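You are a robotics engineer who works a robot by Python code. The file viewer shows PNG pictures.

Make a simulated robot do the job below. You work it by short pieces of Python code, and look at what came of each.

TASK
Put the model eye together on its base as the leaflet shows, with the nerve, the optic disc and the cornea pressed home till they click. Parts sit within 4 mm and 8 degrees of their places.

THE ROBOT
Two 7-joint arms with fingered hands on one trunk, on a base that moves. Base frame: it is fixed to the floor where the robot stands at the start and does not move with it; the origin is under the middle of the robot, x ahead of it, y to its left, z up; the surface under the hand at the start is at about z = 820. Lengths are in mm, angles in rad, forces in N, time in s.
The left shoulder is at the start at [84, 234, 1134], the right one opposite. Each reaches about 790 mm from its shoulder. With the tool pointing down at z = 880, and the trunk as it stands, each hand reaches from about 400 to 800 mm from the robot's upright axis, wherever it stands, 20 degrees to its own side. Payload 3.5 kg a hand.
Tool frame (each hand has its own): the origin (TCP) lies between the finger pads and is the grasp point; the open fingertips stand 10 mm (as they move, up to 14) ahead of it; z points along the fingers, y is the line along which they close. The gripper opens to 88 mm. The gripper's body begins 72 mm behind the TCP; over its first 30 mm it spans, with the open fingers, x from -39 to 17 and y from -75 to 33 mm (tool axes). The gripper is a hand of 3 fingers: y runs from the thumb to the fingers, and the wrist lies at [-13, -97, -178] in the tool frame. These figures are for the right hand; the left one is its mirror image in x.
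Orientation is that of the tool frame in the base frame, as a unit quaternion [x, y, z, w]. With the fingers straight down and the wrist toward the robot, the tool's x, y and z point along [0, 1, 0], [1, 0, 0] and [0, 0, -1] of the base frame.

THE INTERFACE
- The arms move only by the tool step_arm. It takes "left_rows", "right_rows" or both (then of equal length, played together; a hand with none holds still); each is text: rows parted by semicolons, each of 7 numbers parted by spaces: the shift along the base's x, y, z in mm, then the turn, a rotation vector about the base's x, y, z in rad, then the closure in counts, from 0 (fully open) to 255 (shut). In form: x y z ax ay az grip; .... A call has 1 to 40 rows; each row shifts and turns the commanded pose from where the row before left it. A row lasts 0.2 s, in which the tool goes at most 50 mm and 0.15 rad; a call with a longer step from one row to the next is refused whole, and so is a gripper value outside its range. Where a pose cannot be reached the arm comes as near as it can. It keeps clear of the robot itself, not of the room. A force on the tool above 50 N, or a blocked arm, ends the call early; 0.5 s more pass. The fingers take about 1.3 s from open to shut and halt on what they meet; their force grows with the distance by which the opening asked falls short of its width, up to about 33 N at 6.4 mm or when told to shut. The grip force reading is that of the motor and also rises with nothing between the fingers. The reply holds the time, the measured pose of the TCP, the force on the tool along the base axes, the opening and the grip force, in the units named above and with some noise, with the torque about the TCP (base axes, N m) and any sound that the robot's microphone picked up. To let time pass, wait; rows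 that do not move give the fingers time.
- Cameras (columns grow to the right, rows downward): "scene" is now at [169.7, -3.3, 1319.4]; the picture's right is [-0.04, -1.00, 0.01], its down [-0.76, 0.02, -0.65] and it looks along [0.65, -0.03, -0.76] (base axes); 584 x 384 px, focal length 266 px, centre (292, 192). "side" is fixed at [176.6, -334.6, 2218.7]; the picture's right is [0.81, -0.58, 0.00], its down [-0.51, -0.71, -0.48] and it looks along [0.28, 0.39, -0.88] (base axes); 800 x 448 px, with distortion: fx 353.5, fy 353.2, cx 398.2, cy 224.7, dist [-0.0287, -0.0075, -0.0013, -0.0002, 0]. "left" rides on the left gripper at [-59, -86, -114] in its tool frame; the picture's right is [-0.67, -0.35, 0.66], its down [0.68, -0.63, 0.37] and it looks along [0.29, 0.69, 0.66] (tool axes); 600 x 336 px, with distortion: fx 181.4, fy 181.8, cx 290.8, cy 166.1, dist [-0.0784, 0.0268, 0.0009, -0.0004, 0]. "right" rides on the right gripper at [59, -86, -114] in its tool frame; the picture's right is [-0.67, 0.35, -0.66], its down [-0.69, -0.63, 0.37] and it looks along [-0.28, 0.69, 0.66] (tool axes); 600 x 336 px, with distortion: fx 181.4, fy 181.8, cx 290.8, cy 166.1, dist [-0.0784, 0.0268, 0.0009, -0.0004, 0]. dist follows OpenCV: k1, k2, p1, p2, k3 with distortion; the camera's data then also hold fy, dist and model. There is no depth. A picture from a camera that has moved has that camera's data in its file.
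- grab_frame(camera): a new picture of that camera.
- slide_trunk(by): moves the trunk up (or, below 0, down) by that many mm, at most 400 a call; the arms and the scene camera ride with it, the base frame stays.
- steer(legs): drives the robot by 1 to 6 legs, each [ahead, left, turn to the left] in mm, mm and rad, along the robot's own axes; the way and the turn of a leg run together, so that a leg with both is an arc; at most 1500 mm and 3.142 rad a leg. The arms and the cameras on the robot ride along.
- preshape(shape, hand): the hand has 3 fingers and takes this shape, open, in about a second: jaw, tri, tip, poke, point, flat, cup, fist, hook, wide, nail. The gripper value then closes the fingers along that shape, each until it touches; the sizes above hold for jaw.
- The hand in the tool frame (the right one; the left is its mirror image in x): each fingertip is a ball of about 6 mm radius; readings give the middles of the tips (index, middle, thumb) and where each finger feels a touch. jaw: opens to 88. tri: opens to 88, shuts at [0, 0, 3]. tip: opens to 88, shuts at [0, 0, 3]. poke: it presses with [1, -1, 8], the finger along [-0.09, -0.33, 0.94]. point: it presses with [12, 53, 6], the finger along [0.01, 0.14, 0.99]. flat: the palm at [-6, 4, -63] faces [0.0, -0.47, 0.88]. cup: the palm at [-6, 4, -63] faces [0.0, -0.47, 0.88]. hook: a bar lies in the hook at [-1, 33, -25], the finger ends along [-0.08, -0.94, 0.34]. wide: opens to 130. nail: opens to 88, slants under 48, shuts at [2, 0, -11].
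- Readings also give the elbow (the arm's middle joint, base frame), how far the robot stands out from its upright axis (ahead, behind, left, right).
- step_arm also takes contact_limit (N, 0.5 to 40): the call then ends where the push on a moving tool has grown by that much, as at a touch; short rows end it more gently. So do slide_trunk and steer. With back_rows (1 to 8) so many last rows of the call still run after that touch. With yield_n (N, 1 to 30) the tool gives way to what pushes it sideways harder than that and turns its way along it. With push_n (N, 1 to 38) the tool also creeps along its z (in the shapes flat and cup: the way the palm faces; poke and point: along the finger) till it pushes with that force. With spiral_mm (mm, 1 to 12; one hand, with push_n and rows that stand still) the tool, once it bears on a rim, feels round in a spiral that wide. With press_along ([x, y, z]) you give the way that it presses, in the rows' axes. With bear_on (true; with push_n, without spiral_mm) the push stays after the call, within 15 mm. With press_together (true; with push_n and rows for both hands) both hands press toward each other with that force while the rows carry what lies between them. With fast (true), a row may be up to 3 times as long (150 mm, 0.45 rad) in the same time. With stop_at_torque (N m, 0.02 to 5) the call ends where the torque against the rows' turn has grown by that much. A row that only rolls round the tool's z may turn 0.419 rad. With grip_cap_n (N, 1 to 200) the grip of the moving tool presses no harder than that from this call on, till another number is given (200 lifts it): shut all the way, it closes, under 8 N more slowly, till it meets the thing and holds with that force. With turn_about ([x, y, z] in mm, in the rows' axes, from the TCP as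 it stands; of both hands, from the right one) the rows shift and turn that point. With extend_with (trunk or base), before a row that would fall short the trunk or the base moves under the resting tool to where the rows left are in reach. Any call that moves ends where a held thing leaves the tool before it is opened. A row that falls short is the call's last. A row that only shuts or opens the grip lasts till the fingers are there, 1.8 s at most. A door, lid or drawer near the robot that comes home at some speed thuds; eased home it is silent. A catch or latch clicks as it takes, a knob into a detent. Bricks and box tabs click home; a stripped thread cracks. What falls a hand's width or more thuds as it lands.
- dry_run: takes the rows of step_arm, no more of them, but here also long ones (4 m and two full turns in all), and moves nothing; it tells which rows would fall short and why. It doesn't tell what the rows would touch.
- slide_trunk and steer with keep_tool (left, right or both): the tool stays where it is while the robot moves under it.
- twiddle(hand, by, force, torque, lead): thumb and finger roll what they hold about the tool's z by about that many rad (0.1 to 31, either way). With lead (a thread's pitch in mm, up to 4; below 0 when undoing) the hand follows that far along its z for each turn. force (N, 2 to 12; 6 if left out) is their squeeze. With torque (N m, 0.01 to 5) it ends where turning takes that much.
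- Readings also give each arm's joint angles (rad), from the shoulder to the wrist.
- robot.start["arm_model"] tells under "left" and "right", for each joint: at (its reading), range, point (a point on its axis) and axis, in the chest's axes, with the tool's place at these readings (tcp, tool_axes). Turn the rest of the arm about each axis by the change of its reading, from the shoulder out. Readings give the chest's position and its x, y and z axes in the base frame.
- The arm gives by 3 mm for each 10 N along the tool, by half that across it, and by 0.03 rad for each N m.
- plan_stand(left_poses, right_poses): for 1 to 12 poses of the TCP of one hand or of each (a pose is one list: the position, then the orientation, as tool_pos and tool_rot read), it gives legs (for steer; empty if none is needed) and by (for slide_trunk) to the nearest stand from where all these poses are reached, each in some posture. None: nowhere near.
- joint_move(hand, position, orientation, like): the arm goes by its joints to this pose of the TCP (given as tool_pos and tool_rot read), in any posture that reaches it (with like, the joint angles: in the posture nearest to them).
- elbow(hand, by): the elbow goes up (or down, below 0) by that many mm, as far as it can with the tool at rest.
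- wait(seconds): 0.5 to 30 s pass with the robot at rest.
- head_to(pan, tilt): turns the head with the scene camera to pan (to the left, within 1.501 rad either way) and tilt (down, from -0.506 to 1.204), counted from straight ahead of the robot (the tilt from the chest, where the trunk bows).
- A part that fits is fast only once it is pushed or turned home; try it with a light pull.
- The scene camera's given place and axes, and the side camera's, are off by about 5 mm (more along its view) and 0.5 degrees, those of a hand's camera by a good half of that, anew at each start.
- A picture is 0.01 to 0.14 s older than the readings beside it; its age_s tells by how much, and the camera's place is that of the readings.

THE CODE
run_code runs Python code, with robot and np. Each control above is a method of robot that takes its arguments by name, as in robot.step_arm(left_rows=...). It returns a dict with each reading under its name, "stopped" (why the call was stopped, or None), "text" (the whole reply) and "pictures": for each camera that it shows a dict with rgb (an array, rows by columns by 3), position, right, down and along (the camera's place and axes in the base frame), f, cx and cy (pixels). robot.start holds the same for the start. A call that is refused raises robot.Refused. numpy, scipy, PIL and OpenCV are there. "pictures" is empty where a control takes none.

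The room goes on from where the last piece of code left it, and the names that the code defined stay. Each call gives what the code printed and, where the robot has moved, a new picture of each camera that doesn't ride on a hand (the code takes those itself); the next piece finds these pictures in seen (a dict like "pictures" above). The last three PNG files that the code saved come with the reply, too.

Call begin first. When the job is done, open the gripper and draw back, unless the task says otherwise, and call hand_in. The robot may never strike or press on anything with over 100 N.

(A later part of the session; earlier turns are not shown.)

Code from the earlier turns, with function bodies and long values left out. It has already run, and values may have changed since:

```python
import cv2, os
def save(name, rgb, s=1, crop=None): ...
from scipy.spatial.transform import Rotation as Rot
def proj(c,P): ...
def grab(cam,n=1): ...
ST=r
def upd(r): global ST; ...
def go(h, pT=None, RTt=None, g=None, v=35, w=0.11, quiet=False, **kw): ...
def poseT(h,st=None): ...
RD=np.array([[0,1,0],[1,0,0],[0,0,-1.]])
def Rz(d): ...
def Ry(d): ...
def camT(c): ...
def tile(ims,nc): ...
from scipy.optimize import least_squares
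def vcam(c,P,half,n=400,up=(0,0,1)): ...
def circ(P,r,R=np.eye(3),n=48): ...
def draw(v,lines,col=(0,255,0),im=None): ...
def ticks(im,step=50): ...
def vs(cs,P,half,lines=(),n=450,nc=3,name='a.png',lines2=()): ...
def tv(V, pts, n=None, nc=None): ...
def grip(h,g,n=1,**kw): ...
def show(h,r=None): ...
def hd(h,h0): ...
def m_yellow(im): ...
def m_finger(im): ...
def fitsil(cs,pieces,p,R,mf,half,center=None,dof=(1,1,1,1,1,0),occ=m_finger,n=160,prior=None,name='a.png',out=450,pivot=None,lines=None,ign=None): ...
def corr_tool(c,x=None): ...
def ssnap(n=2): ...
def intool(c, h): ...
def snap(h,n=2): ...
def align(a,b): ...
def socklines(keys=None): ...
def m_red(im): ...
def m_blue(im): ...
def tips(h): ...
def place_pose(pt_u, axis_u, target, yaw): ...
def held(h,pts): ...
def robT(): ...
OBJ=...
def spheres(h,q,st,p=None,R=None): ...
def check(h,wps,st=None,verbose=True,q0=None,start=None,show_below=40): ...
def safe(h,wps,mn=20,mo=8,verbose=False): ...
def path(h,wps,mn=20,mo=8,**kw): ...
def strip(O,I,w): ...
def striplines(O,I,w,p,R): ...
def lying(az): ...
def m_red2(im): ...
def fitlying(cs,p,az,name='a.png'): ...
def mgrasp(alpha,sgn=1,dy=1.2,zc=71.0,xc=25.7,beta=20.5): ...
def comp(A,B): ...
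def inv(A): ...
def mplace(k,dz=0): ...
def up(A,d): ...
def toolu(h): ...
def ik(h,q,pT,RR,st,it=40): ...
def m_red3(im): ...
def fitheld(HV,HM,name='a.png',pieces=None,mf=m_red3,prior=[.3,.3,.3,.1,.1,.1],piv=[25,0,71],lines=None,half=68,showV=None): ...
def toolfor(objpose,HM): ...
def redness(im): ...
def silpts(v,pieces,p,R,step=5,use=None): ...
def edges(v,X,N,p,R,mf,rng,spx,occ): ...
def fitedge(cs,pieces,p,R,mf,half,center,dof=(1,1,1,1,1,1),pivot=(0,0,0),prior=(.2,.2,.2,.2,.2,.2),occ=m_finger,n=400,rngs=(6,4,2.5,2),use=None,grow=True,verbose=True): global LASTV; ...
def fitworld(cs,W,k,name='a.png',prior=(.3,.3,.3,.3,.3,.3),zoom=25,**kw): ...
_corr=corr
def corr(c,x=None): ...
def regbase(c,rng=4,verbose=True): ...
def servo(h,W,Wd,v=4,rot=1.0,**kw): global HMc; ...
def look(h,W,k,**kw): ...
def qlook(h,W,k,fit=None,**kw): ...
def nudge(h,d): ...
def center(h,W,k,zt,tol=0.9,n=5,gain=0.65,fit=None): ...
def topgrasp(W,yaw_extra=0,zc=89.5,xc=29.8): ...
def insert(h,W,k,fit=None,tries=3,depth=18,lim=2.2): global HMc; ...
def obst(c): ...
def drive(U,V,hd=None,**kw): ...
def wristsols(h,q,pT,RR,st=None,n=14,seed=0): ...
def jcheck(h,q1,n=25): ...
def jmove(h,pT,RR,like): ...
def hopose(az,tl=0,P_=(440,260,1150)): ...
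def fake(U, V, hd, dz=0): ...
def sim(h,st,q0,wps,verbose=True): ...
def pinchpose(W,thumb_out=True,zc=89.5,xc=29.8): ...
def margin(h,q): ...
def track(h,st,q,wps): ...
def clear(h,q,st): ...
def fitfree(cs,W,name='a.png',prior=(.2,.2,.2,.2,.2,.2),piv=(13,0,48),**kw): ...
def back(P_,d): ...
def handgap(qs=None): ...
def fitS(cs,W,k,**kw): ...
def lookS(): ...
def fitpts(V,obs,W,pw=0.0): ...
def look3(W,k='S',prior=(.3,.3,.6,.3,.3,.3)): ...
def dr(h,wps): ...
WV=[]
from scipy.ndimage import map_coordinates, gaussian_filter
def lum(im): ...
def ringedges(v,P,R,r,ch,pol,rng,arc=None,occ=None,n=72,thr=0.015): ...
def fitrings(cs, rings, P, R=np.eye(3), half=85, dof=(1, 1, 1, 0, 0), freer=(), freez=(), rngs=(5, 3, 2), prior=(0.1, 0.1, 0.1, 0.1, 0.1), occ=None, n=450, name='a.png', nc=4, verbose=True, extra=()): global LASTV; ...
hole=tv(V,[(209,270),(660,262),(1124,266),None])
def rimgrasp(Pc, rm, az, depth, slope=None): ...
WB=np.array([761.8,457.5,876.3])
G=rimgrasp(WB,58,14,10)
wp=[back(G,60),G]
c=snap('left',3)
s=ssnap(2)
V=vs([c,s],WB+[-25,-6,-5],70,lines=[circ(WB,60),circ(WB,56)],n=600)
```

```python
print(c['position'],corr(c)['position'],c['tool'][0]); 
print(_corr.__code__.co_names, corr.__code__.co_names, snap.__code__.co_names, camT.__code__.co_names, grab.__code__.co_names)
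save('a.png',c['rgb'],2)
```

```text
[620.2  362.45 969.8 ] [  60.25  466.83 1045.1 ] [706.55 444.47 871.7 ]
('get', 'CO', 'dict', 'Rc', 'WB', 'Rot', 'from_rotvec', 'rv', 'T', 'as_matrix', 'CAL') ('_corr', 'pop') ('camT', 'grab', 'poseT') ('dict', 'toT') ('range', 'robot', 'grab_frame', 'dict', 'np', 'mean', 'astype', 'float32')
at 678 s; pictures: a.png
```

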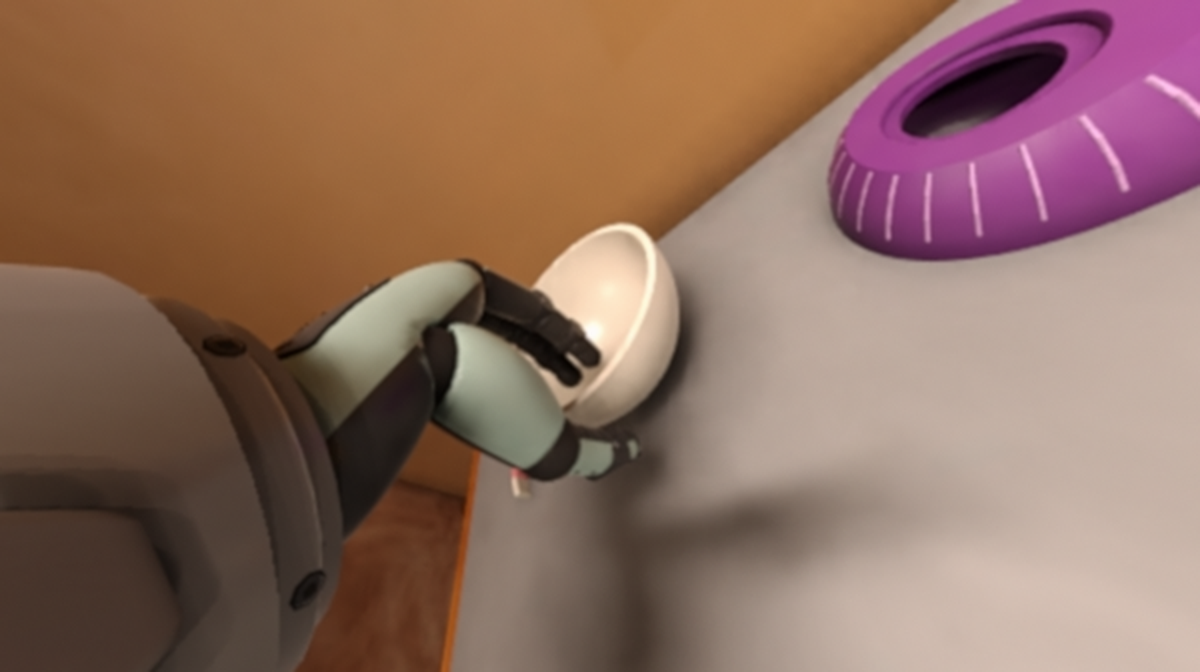

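```python
WBOWL=WB.copy(); WB=0.5
import types,dis
used=set()
def gl(co):
    for i in dis.get_instructions(co):
        if i.opname=='LOAD_GLOBAL': used.add(i.argval)
    for k in co.co_consts:
        if isinstance(k,types.CodeType): gl(k)
for k,f in list(globals().items()):
    if isinstance(f,types.FunctionType) and f.__globals__ is globals(): gl(f.__code__)
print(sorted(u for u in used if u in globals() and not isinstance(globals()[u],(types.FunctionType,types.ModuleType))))
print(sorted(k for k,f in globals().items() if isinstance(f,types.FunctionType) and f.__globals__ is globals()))
nudge('left',np.array([-0.3,-0.5,-2.]))
grip('left',225,n=2,grip_cap_n=25); print(ST['left_opening'],ST['left_touch'])
grip('left',255,n=3,grip_cap_n=25); show('left'); print(ST['left_fingertips'])
c=snap('left',3); s=ssnap(2)
V=vs([c,s],WBOWL+[-25,-6,-5],70,lines=[circ(WBOWL,60),circ(WBOWL,56)],n=600)
```

```text
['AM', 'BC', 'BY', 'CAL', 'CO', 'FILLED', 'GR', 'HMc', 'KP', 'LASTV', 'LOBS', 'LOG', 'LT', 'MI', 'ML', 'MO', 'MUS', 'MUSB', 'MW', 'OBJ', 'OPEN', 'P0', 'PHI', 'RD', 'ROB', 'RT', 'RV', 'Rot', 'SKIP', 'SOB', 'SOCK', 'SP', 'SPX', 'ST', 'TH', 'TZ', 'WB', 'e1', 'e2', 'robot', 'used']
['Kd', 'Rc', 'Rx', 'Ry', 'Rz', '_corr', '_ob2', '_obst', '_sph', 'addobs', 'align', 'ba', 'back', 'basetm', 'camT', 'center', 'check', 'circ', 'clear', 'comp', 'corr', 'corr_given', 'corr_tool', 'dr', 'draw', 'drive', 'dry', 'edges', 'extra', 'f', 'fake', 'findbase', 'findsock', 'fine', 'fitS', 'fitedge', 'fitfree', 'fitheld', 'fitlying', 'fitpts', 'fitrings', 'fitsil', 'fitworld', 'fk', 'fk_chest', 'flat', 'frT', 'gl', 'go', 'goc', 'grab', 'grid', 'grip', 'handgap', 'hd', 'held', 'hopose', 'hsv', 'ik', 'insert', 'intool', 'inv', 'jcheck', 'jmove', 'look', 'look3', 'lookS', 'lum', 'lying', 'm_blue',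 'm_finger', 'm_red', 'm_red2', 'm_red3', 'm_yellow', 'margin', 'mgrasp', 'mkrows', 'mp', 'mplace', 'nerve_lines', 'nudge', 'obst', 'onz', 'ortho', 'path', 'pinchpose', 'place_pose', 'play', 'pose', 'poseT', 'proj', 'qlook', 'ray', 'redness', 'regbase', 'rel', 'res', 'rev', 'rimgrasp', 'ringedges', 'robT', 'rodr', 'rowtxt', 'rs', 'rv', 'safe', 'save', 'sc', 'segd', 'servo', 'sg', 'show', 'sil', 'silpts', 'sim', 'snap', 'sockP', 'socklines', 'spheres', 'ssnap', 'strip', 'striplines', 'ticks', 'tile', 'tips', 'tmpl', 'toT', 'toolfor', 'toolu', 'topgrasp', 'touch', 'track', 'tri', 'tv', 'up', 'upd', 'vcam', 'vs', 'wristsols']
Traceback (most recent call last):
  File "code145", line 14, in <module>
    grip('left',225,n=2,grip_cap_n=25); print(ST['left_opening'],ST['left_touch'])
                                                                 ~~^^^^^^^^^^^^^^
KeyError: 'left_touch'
at 680 s; pictures: scene, side
```

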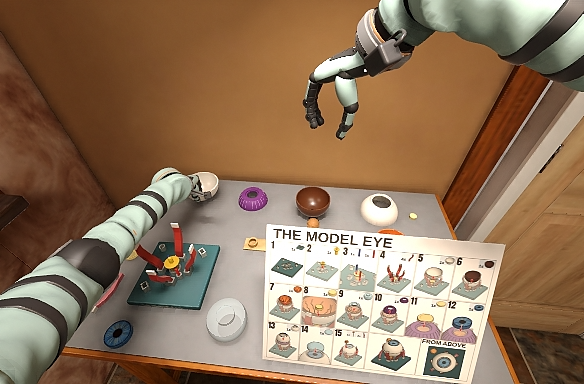

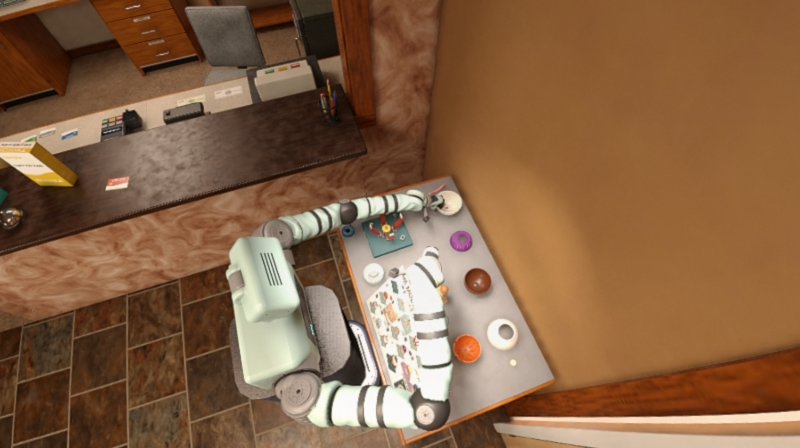

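```python
grip('left',255,n=3,grip_cap_n=25); show('left'); print(ST['left_fingertips'])
c=snap('left',3); s=ssnap(2)
V=vs([c,s],WBOWL+[-25,-6,-5],70,lines=[circ(WBOWL,60),circ(WBOWL,56)],n=600)
```

```text
left T [706.68 444.41 870.6 ] F [ 0.17 -0.58  0.6 ] open 0.0 gf 25.4 elb [ 301.  414. 1109.]  ['left_mean force: [0.15, 0.01, 0.03]', 'left_touch: [[-5.0, 2.5, 2.8], [13.0, 1.0, 3.7], [0.5, -1.4, 1.5]]', 'right_mean force: [-0.31, 0.15, 0.18]']
[[-5.0, 4.4, 3.3], [13.1, 5.0, 3.0], [1.0, -5.0, 2.2]]
at 681 s; pictures: scene, side, a.png
```

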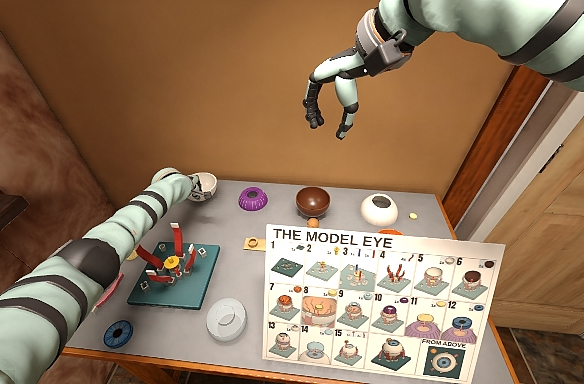

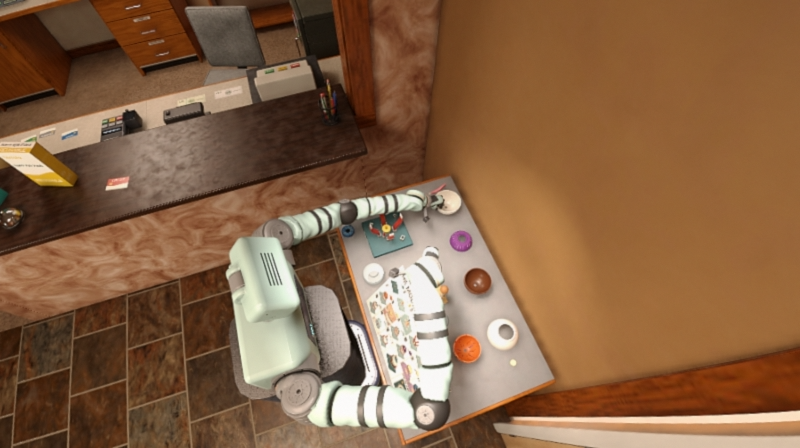

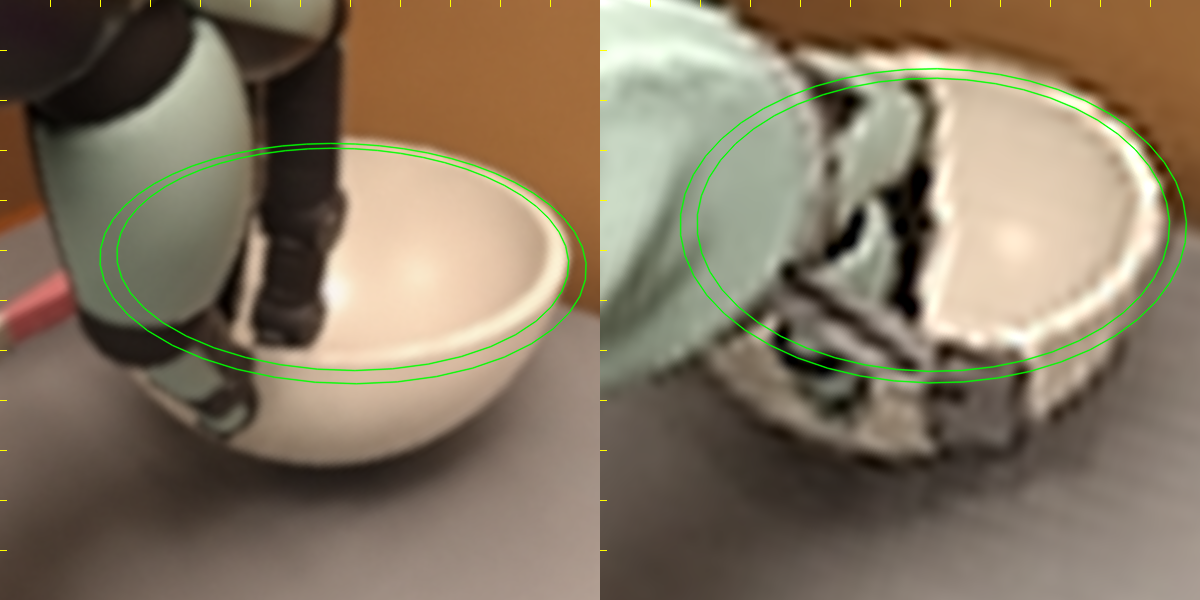

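```python
T0=toolu('left')
r=go('left',poseT('left')[0]+[-3,0,20],None,v=5)
upd(robot.wait(seconds=1.0)); show('left')
def occf(im): return m_finger(im)
c=snap('left',3); s=ssnap(2)
P=poseT('left')[0]-T0[0]+WBOWL+[-1,4,1]
WRING=[[60.6,0,lum,1],[55.6,0,lum,-1]]
f1=fitrings([c],WRING,P,dof=(1,1,1,1,1),rngs=(8,5,3,2),occ=occf,n=700,prior=(.05,.05,.05,.05,.05))
```

```text
left T [701.28 443.96 889.1 ] F [ 0.73  0.01 -0.7 ] open 0.0 gf 24.8 elb [ 291.  432. 1105.]  ['left_touch: [[-4.5, 3.4, 1.8], [4.5, 1.7, 1.7], [-1.1, -0.9, 3.4]]']
left T [701.31 443.87 889.1 ] F [0.29 1.13 0.  ] open 0.0 gf 24.5 elb [ 291.  432. 1105.]  ['left_mean force: [0.21, -0.13, -0.55]', 'left_touch: [[-4.2, 2.7, 2.8], [10.9, 1.4, 1.9], [1.0, 0.4, 1.9]]', 'right_mean force: [-0.06, -0.12, 0.2]']
ring fit [748.54 467.09 886.27] tilt [20.49  2.15] r [60.6 55.6] z [0 0] med px 0.27 n 21
at 684 s; pictures: scene, side, a.png
```

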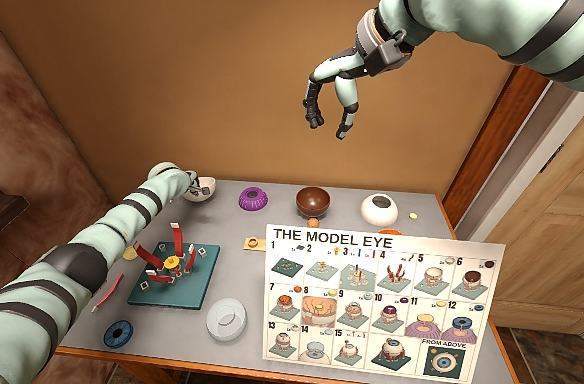

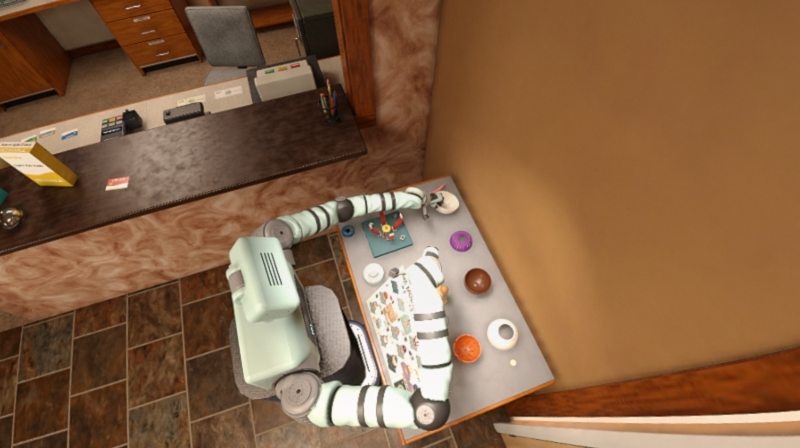

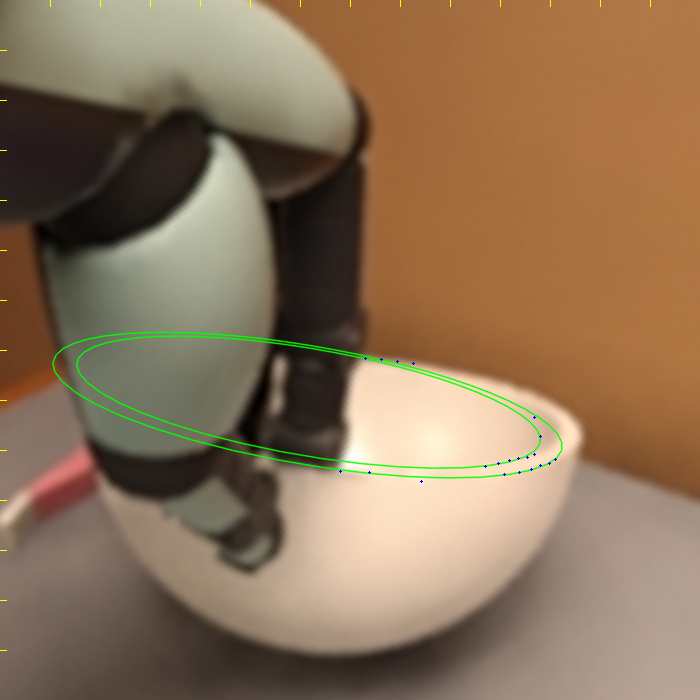

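```python
ims=[]
Pc=np.array([753,462,880.])
for i in range(3):
    upd(robot.wait(seconds=1.5)); c=snap('left',2); print(ST['left_mean force'],ST.get('left_touch'))
    ims.append(ticks(vcam(corr(c),Pc-[0,0,15],80,600)['rgb']))
save('a.png',tile(ims,3))
```

```text
[-0.35, -0.08, -0.69] [[-4.4, 3.2, 2.9], [10.8, 1.7, 1.9], [1.2, -0.2, 3.4]]
[-0.06, 0.12, -0.72] [[-4.0, 2.7, 1.7], [5.0, 2.8, 2.8], [0.1, 0.0, 2.8]]
[0.08, 0.02, -0.75] [[-3.9, 2.8, 1.9], [11.2, 1.1, 2.1], [1.7, -0.9, 2.6]]
at 689 s; pictures: scene, side, a.png
```

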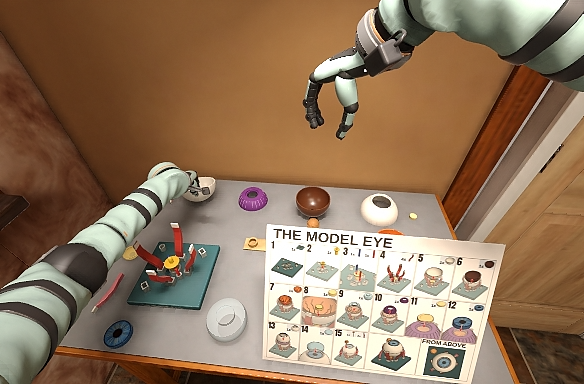

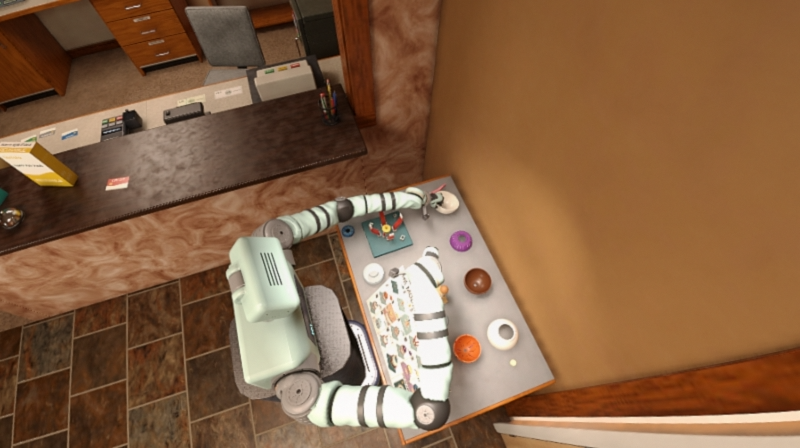

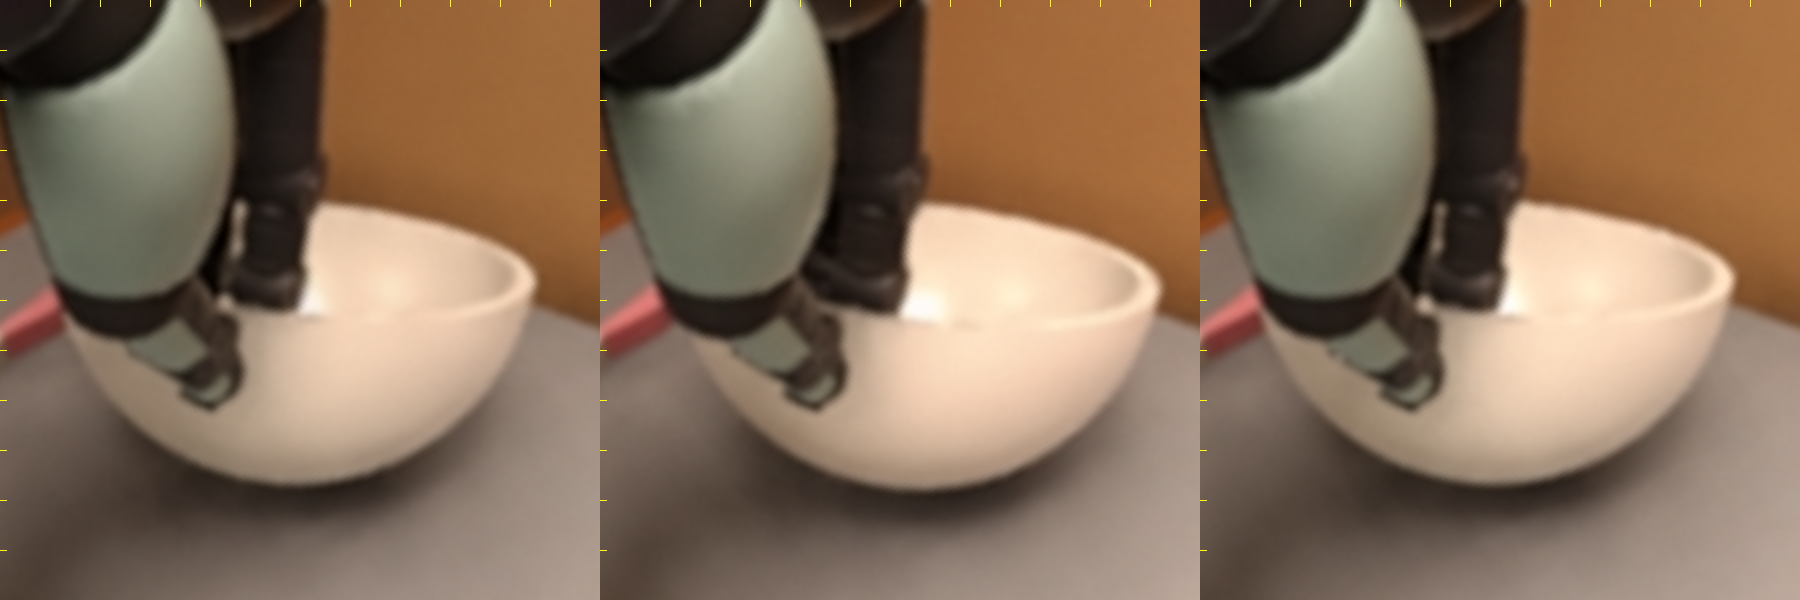

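```python
p,R=poseT('left')
ax=Rz(14)@[0,1,0]
R2=Rot.from_rotvec(-np.radians(15)*ax).as_matrix()@R
wp=[(p+[0,0,6],R2)]
print(safe('left',wp,verbose=True))
```

```text
[701. 444. 895.] ik 0.000 {'mN': (2, 'wrist')} elb [ 257.  446. 1070.] q [ 0.71  0.61 -0.48  0.98  0.21 -0.63  1.06]
False
at 689 s; pictures: none, as the robot has not moved
```

```python
ims=[]
grip('left',255,n=2,grip_cap_n=14)
for i in range(6):
    upd(robot.wait(seconds=0.7)); c=snap('left',1); print(ST['left_finger_force'],ST['left_mean force'],ST.get('left_touch'))
    ims.append(ticks(vcam(corr(c),Pc-[0,0,15],80,500)['rgb']))
save('a.png',tile(ims,3))
```

```text
14.2 [-0.05, -0.13, -1.04] [[-9.4, -1.7, 1.3], [8.5, 2.5, 3.7], [-0.8, -2.4, 3.0]]
10.4 [0.11, -0.4, -0.6] [[-4.3, 2.6, 1.6], [8.0, 1.2, 2.2], [0.4, -2.0, 4.0]]
12.7 [0.03, -0.1, -0.57] [[-5.0, 1.4, 2.3], [8.1, 1.6, 1.8], [0.3, -0.8, 3.2]]
13.8 [-0.05, -0.32, -0.73] [[-7.2, 0.4, 2.0], [8.8, 2.0, 1.6], [-1.4, -1.5, 3.3]]
14.7 [0.22, 0.02, -0.66] [[-3.8, 3.0, 2.4], [8.1, 0.3, 1.1], [0.1, -0.3, 3.3]]
14.2 [0.02, -0.18, -0.6] [[-3.4, 3.4, 2.1], [8.2, 1.1, 0.9], [-0.4, -0.6, 2.9]]
at 694 s; pictures: scene, side, a.png
```

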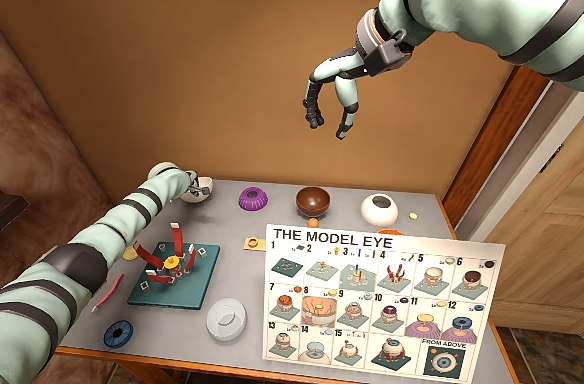

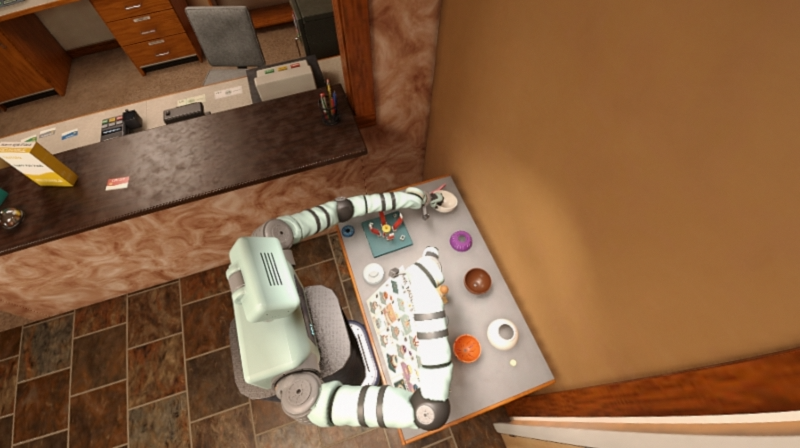

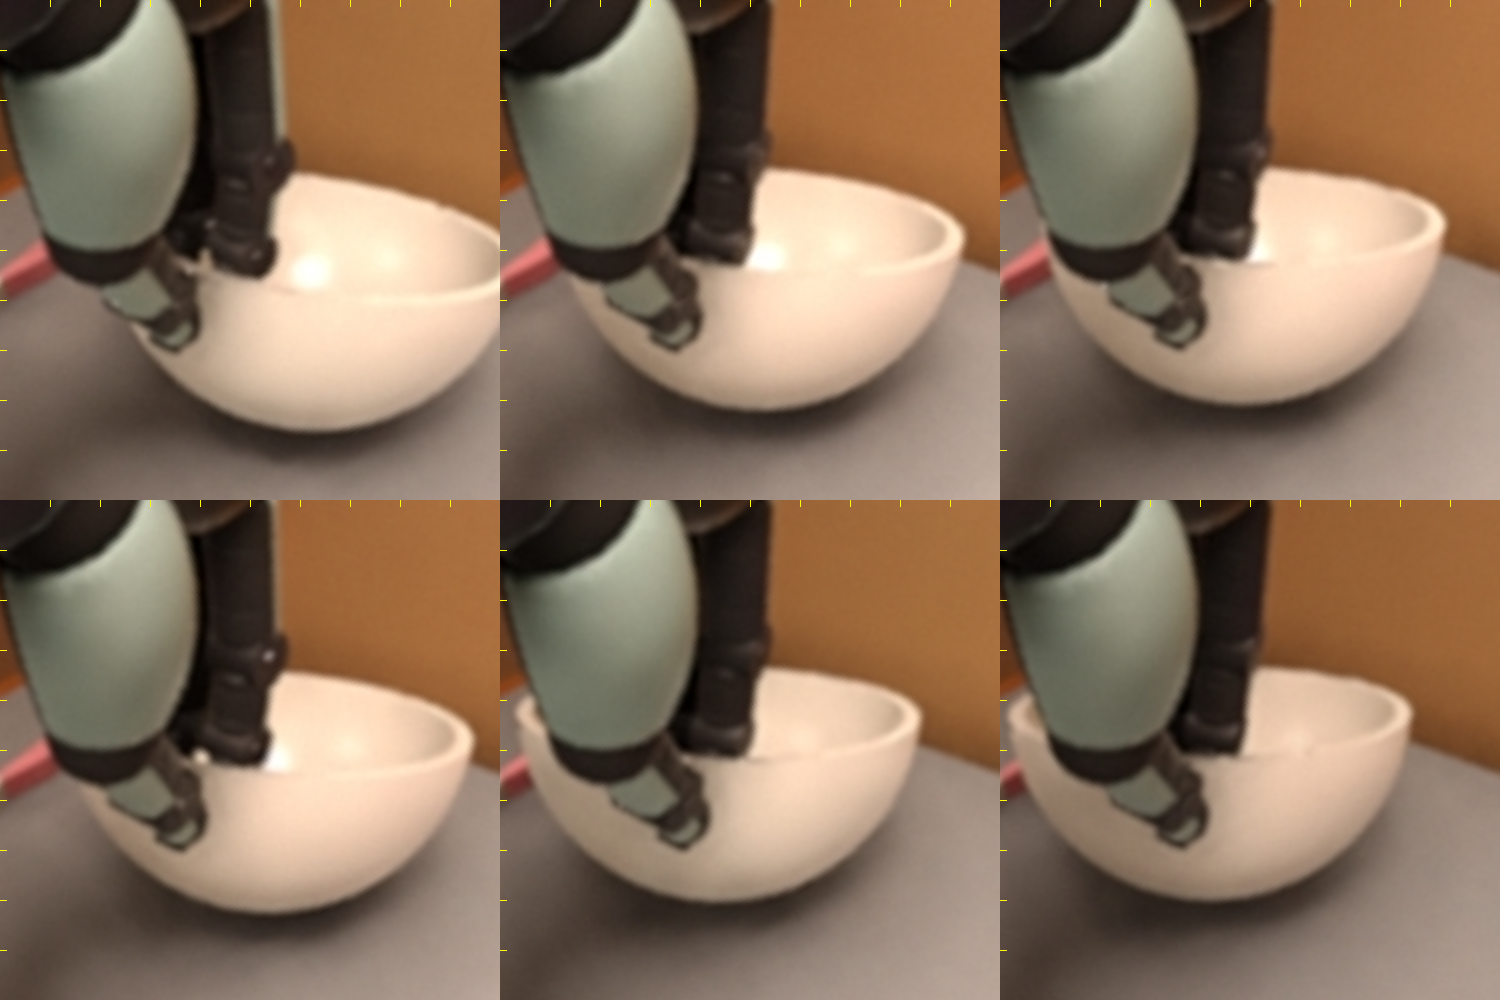

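```python
def watch(h,P,n=6,dt=0.5,half=80,name='a.png'):
    ims=[]
    for i in range(n):
        upd(robot.wait(seconds=dt)); c=snap(h,1); print(ST[h+'_finger_force'],ST[h+'_opening'],ST[h+'_mean force'],ST.get(h+'_touch'))
        ims.append(ticks(vcam(corr(c),P,half,450)['rgb']))
    save(name,tile(ims,3))
grip('left',255,n=2,grip_cap_n=200)
watch('left',Pc-[0,0,15])
```

```text
33.1 0.0 [0.17, 0.15, -0.72] [[-5.2, 2.8, 2.5], [7.4, 1.0, 2.3], [-1.1, -0.4, 3.3]]
32.6 0.0 [0.06, 0.04, -0.73] [[-4.8, 2.6, 3.2], [8.1, 1.4, 1.2], [-1.2, 0.1, 2.4]]
32.8 0.0 [0.03, -0.39, -0.55] [[-5.2, 2.7, 3.0], [8.4, 1.6, 1.7], [-0.8, -0.5, 2.7]]
33.0 0.0 [-0.42, -0.16, -0.98] [[-5.1, 2.4, 3.0], [8.3, 1.1, 2.1], [-0.9, -0.2, 2.9]]
33.2 0.0 [0.21, -0.14, -0.6] [[-5.2, 2.5, 2.5], [8.0, 1.0, 2.6], [-0.7, 0.1, 3.4]]
33.2 0.0 [0.14, 0.2, -0.42] [[-4.8, 2.6, 3.6], [8.1, 0.9, 2.2], [-1.4, -0.1, 2.5]]
at 697 s; pictures: scene, side, a.png
```

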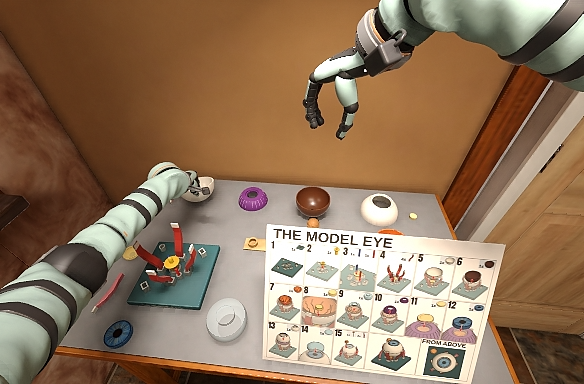

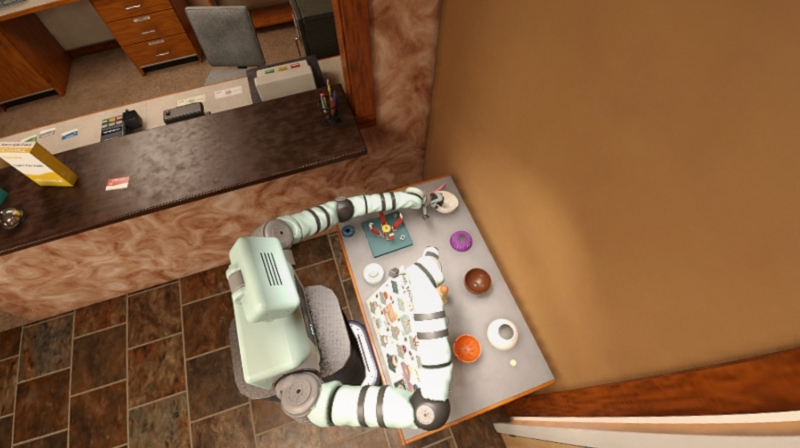

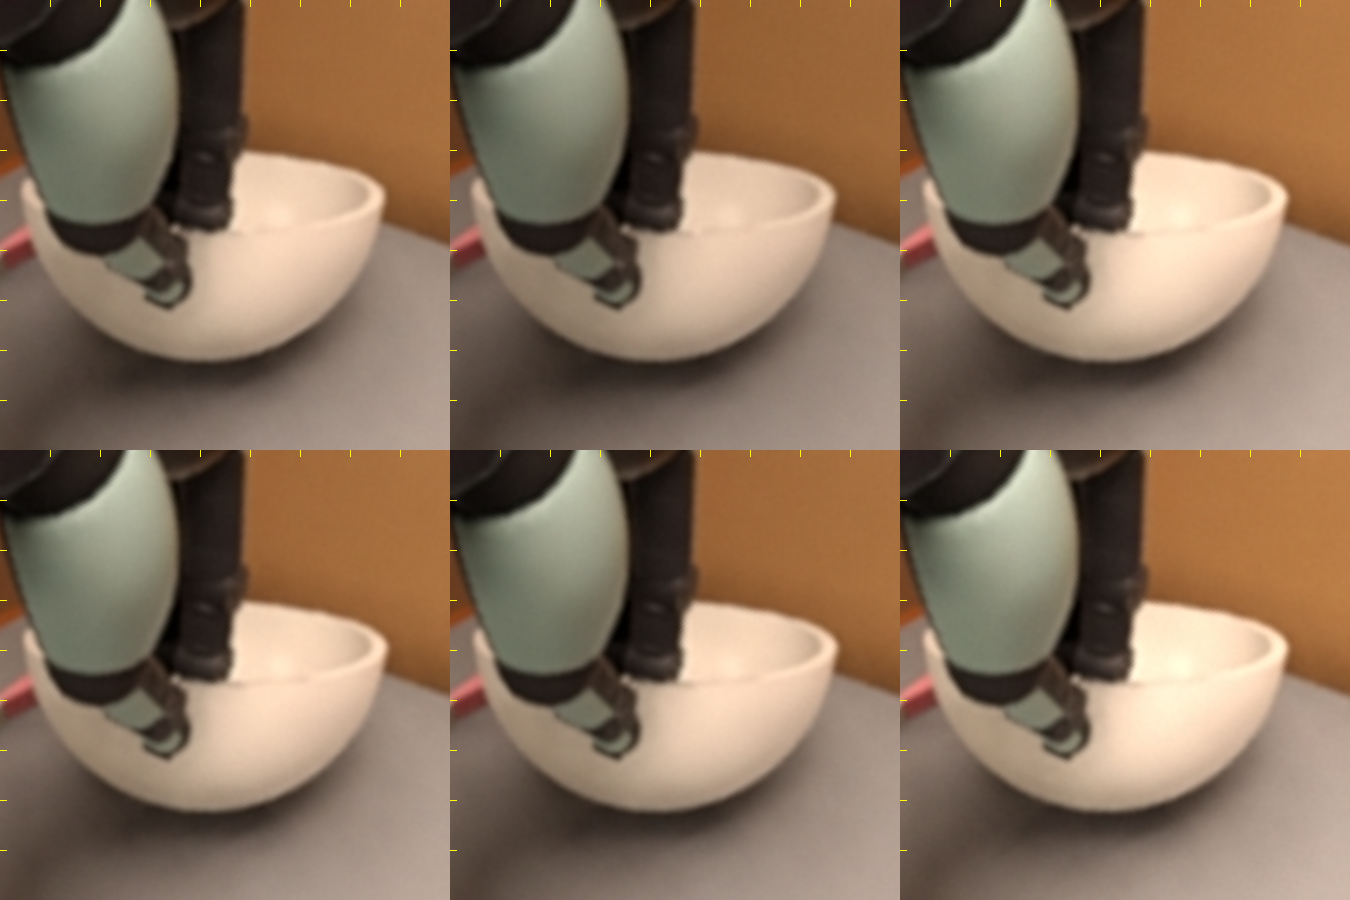

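```python
def curve_edges(v,Xw,ok,ch,pol,rng,occ=None,thr=0.003):
    u=proj(v,Xw); tg=np.roll(u,-1,0)-np.roll(u,1,0); N=np.c_[tg[:,1],-tg[:,0]]; N/=np.linalg.norm(N,axis=1)[:,None]
    N*=np.sign(((u-u.mean(0))*N).sum(1))[:,None]
    s=np.arange(-rng,rng+.01,0.5); Q=u[:,None]+s[None,:,None]*N[:,None]; mc=lambda a: map_coordinates(a,[Q[...,1],Q[...,0]],order=1,mode='nearest')
    if ch.ndim==2: g=np.gradient(mc(ch),axis=1)*2; g=-g*pol if pol else np.abs(g)
    else: g=np.sqrt(sum(np.gradient(mc(ch[...,k]),axis=1)**2 for k in range(3)))*2
    j=g.argmax(1); ok=ok&(j>0)&(j<len(s)-1)&(g.max(1)>thr)&(u>3).all(1)&(u<ch.shape[0]-3).all(1)
    if occ is not None: ok&=mc(occ).max(1)<0.5
    return ok,N,Q[np.arange(len(u)),j]
def rgbf(im): return np.asarray(im,np.float32)/255.
def curvepts(g,v,p,Q,dr_=0,dz_=0,n=90):
    # g: dict r,z,(sph: z range),(arc); gives points in the object frame
    t=np.linspace(0,2*np.pi,n,endpoint=False); d=(v['position']-p)@Q; r=g['r']+dr_; cen=np.array([0,0,g.get('z',0)+dz_])
    if 'sph' in g:
        d=d-cen; D=np.linalg.norm(d); a=d/D; x=np.cross(a,[0,0,1]); x/=np.linalg.norm(x); y=np.cross(a,x)
        X=cen+a*r*r/D+r*np.sqrt(1-r*r/D/D)*(np.cos(t)[:,None]*x+np.sin(t)[:,None]*y); ok=(X[:,2]>=g['sph'][0])&(X[:,2]<=g['sph'][1])
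    else:
        X=cen+np.c_[r*np.cos(t),r*np.sin(t),0*t]; ok=np.ones(n,bool)
        if 'arc' in g:
            az=(np.cos(t)*d[0]+np.sin(t)*d[1])/np.hypot(d[0],d[1]); ok=(az>=g['arc'][0])&(az<=g['arc'][1])
    return X,ok
def fitrev(cs,curves,P,R=np.eye(3),half=85,dof=(1,1,1,1,1),freer=(),freez=(),rngs=(5,3,2),prior=(.1,.1,.1,.1,.1),occ=None,n=450,name='a.png',nc=4,verbose=True,extra=(),lines2=(),zc=0,pivot=(0,0,0)):
    P=np.array(P,float); V=[vcam(corr(c),P+R@[0,0,zc],half,n) for c in cs]; mm=2*half/n; sp=[]; pv=np.array(pivot,float)
    for c,v in zip(cs,V):
        cc=corr(c); a=proj(cc,P); sp.append(1/mm/np.sqrt(np.linalg.norm(proj(cc,P+v['right'])-a)*np.linalg.norm(proj(cc,P+v['down'])-a)))
    def chan(g,v,s_):
        a=np.asarray(g.get('ch',lum)(v['rgb']),np.float32); return gaussian_filter(a,(s_*.3,s_*.3)+((0,) if a.ndim==3 else ()))
    CH=[[chan(g,v,s_) for g in curves] for v,s_ in zip(V,sp)]
    OC=[np.maximum((v['rgb'].max(2)==0).astype(np.float32),0 if occ is None else np.asarray(occ(v['rgb']),np.float32)) for v in V]
    idx=np.nonzero(dof)[0]; k=len(idx); m=len(curves)
    def un(x):
        y=np.zeros(5); y[idx]=x[:k]; dr_=np.zeros(m); dz_=np.zeros(m)
        for j,i in enumerate(freer): dr_[i]=x[k+j]
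        for j,i in enumerate(freez): dz_[i]=x[k+len(freer)+j]
        Q=Rot.from_rotvec(np.radians([y[3],y[4],0])).as_matrix()@R
        return P+y[:3]+(R-Q)@pv,Q,dr_,dz_
    x=np.zeros(k+len(freer)+len(freez))
    for rg in rngs:
        p,Q,dr_,dz_=un(x); E=[]
        for a,v in enumerate(V):
            for i,g in enumerate(curves):
                if 'views' in g and a not in g['views']: continue
                X,ok=curvepts(g,v,p,Q,dr_[i],dz_[i]); ok,N,U=curve_edges(v,X@Q.T+p,ok,CH[a][i],g.get('pol',0),rg/mm,OC[a],g.get('thr',0.003))
                if ok.any(): E.append((a,i,ok,N[ok],U[ok]))
        def res_(x):
            p,Q,dr_,dz_=un(x)
            return np.concatenate([((proj(V[a],curvepts(curves[i],V[a],p,Q,dr_[i],dz_[i])[0][ok]@Q.T+p)-U)*N).sum(1)/sp[a] for a,i,ok,N,U in E]+[x[:k]*np.array(prior)[idx],x[k:]*0.1])
        sol=least_squares(res_,x,loss='cauchy',f_scale=0.5); x=sol.x
    p,Q,dr_,dz_=un(x); ims=[]
    for a,v in enumerate(V):
        im=draw(v,lines2,(255,0,255),draw(v,[l@Q.T+p for l in extra],im=v['rgb'].copy()))
        for i,g in enumerate(curves):
            X,ok=curvepts(g,v,p,Q,dr_[i],dz_[i],240)
            for u in proj(v,X@Q.T+p)[ok]: cv2.circle(im,tuple(int(round(b)) for b in u),0,(0,255,0),-1)
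        for e_ in E:
            if e_[0]==a:
                for u in e_[4]: cv2.circle(im,tuple(int(round(b)) for b in u),1,(0,0,255),-1)
        ims.append(ticks(im))
    if name: save(name,tile(ims,min(nc,len(ims))))
    if verbose: print('fit',p,'axis deg',np.degrees(Q[:2,2]),'r',[round(g['r']+d,1) for g,d in zip(curves,dr_)],'z',[round(g.get('z',0)+d,1) for g,d in zip(curves,dz_)],'med px',np.round(np.median(np.abs(sol.fun)),2),'n',[sum(len(e_[3]) for e_ in E if e_[0]==a) for a in range(len(V))])
    global LASTV; LASTV=V
    return p,Q
def tiltR(u,v): return Rot.from_rotvec(np.radians([-v,u,0])).as_matrix()
WCUR=[dict(r=60.6,pol=1),dict(r=55.6,pol=-1),dict(r=60.4,z=0,sph=(-56,-3),pol=1)]
B0=fitrev(WV[:3],WCUR,[761.8,457.5,876],freer=(0,1,2),freez=(2,),zc=-15,name='b.png')
c=snap('left',3)
dark=lambda im:(lum(im)<0.3)|((np.asarray(im,float)[...,1]>np.asarray(im,float)[...,0]-4)&(lum(im)<0.8))
B=fitrev([c],WCUR,[750,468,886],tiltR(16,4),rngs=(8,6,4,3,2),n=700,zc=-15,occ=dark,prior=(.03,)*5)
```

```text
fit [761.8  457.42 875.73] axis deg [0.14 0.03] r [np.float64(60.8), np.float64(55.5), np.float64(60.0)] z [np.float64(0.0), np.float64(0.0), np.float64(-1.2)] med px 0.19 n [196, 169, 176]
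fit [753.12 469.61 880.17] axis deg [15.64  9.16] r [np.float64(60.6), np.float64(55.6), np.float64(60.4)] z [np.float64(0.0), np.float64(0.0), np.float64(0.0)] med px 0.14 n [83]
at 697 s; pictures: b.png, a.png
```

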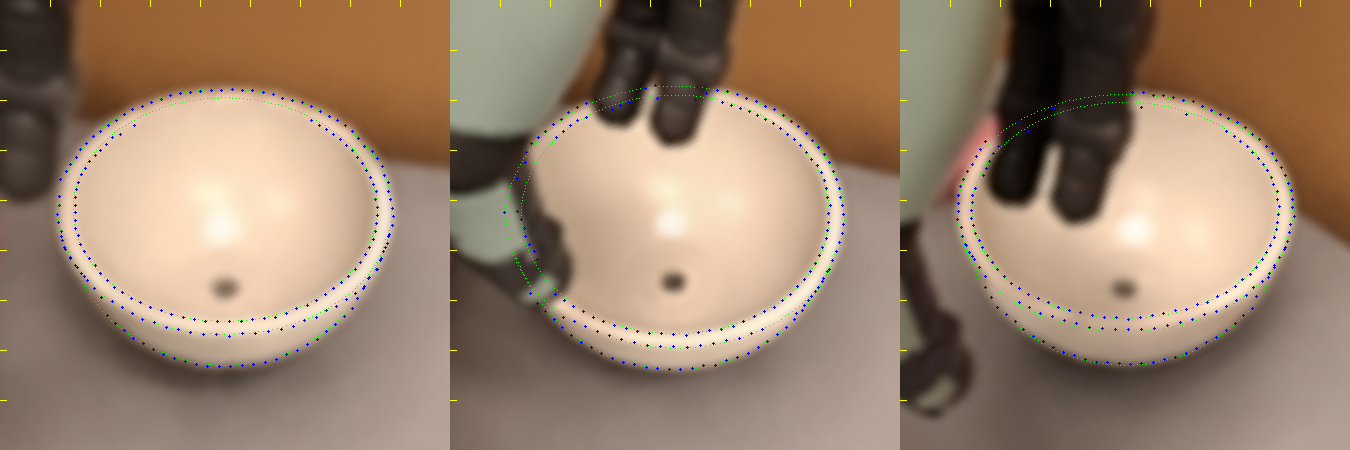

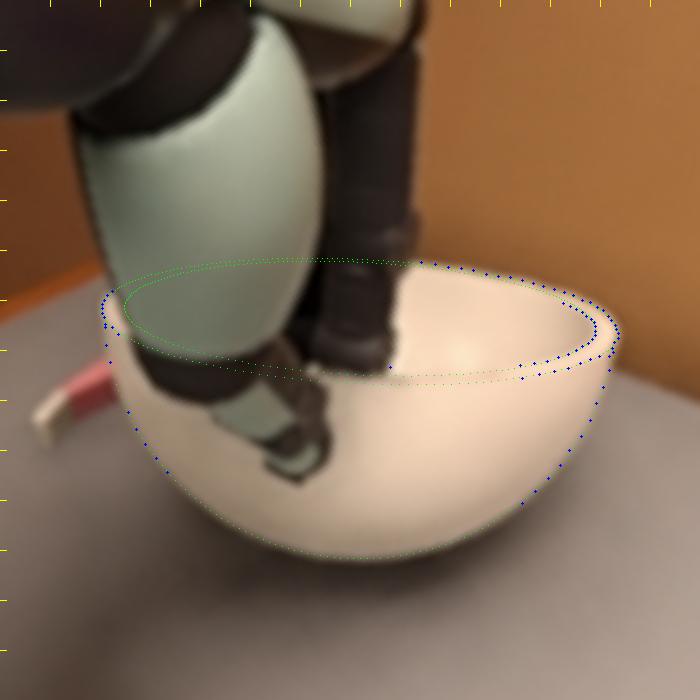

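```python
WCUR=[dict(r=60.7,pol=1),dict(r=55.5,pol=-1),dict(r=60.4,z=-0.4,sph=(-56,-3),pol=1)]
HB=comp(inv(poseT('left')),B)
r=go('left',poseT('left')[0]+[0,0,12],None,v=4)
for i in range(2):
    upd(robot.wait(seconds=1.5)); print(ST['left_mean force'],ST['left_touch'])
    c=snap('left',2); B=fitrev([c],WCUR,*comp(poseT('left'),HB),rngs=(8,6,4,3,2),n=700,zc=-15,occ=dark,prior=(.03,)*5); HB=comp(inv(poseT('left')),B); print(HB[0],HB[1][:,2])
```

```text
left T [701.31 444.6  901.6 ] F [-0.6  -0.07 -0.7 ] open 0.0 gf 32.9 elb [ 289.  437. 1104.]  ['left_touch: [[-5.1, 2.2, 2.4], [9.2, 4.0, 1.8], [0.7, -0.3, 1.8]]']
[0.09, 0.02, -0.97] [[-4.0, 1.7, 2.0], [10.0, 4.5, 3.3], [2.0, -0.8, 3.0]]
fit [762.77 465.74 881.29] axis deg [20.35  7.41] r [np.float64(60.7), np.float64(55.5), np.float64(60.4)] z [np.float64(0.0), np.float64(0.0), np.float64(-0.4)] med px 0.29 n [47]
[ 5.98 60.19 31.18] [ 0.04  0.53 -0.85]
[-0.05, -0.03, -1.03] [[-4.0, 1.8, 1.7], [10.5, 3.4, 1.5], [1.4, -2.0, 3.7]]
fit [758.42 453.61 887.77] axis deg [21.89  4.85] r [np.float64(60.7), np.float64(55.5), np.float64(60.4)] z [np.float64(0.0), np.float64(0.0), np.float64(-0.4)] med px 0.13 n [75]
[-4.77 54.29 23.58] [-0.01  0.55 -0.84]
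at 701 s; pictures: scene, side, a.png
```

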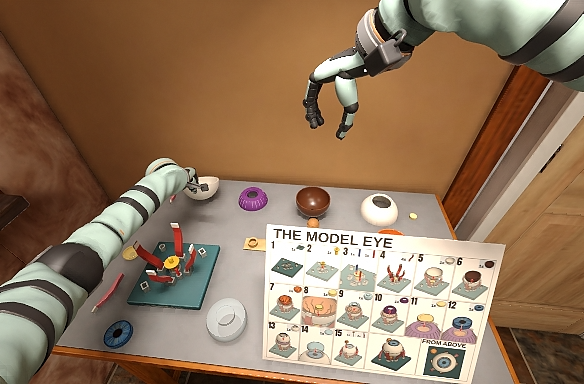

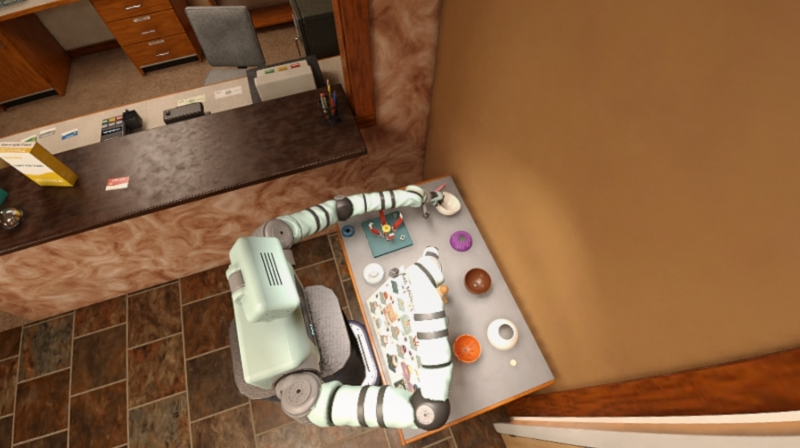

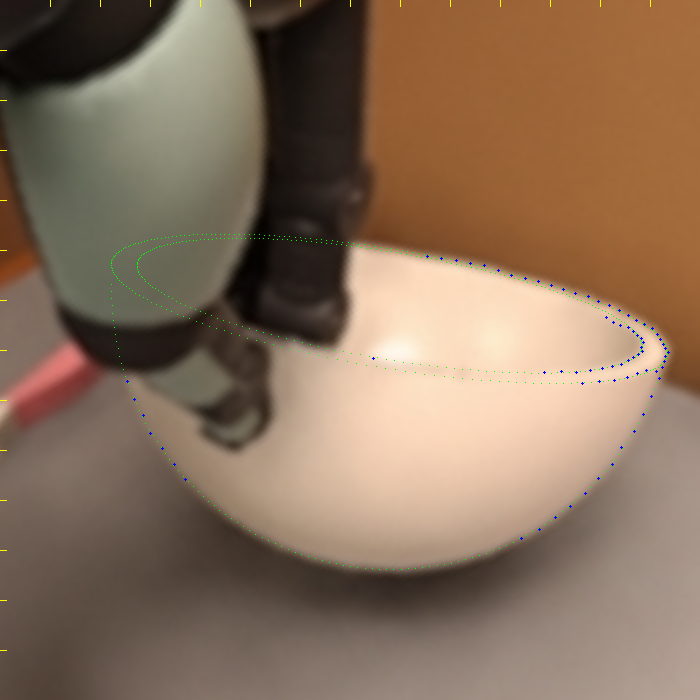

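```python
def fitheldrev(h,cur,HB_,occ=dark,rngs=(8,5,3,2),verbose=False,cs=None,**kw):
    cs=cs or [snap(h,1)]; T=poseT(h)
    B_=fitrev(cs,cur,*comp(T,HB_),rngs=rngs,n=600,zc=-15,occ=occ,prior=(.03,)*5,verbose=verbose,**kw); H_=comp(inv(T),B_)
    print('  world',B_[0],'axis',np.degrees(B_[1][:2,2]),'| tool',H_[0],H_[1][:,2],ST.get(h+'_touch'))
    return B_,H_
for i in range(5):
    upd(robot.wait(seconds=1.2)); B,HB=fitheldrev('left',WCUR,HB)
```

```text
world [757.01 456.41 891.43] axis [21.04  4.57] | tool [-1.73 54.24 19.94] [-0.01  0.53 -0.85] [[-5.3, 2.2, 2.3], [10.5, 2.5, 2.0], [0.4, -1.2, 3.4]]
  world [757.3  456.59 890.47] axis [20.73  5.13] | tool [-1.62 54.4  20.85] [-0.    0.53 -0.85] [[-5.1, 1.7, 1.7], [9.8, 3.2, 2.0], [0.5, -1.1, 3.3]]
  world [757.54 456.79 889.99] axis [20.42  5.35] | tool [-1.58 54.6  21.38] [ 0.    0.53 -0.85] [[-4.9, 2.2, 2.5], [9.6, 3.5, 2.3], [-0.6, -1.1, 2.7]]
  world [757.49 456.66 890.12] axis [20.45  5.37] | tool [-1.6  54.52 21.33] [ 0.    0.53 -0.85] [[-5.7, 2.2, 2.1], [9.8, 2.7, 1.9], [0.0, -0.6, 2.7]]
  world [754.8  466.19 893.89] axis [15.98  6.87] | tool [ 8.29 54.91 17.43] [ 0.05  0.46 -0.89] [[-5.7, 2.0, 1.8], [7.9, 0.8, 1.4], [-1.3, -1.2, 3.3]]
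at 707 s; pictures: scene, side, a.png
```

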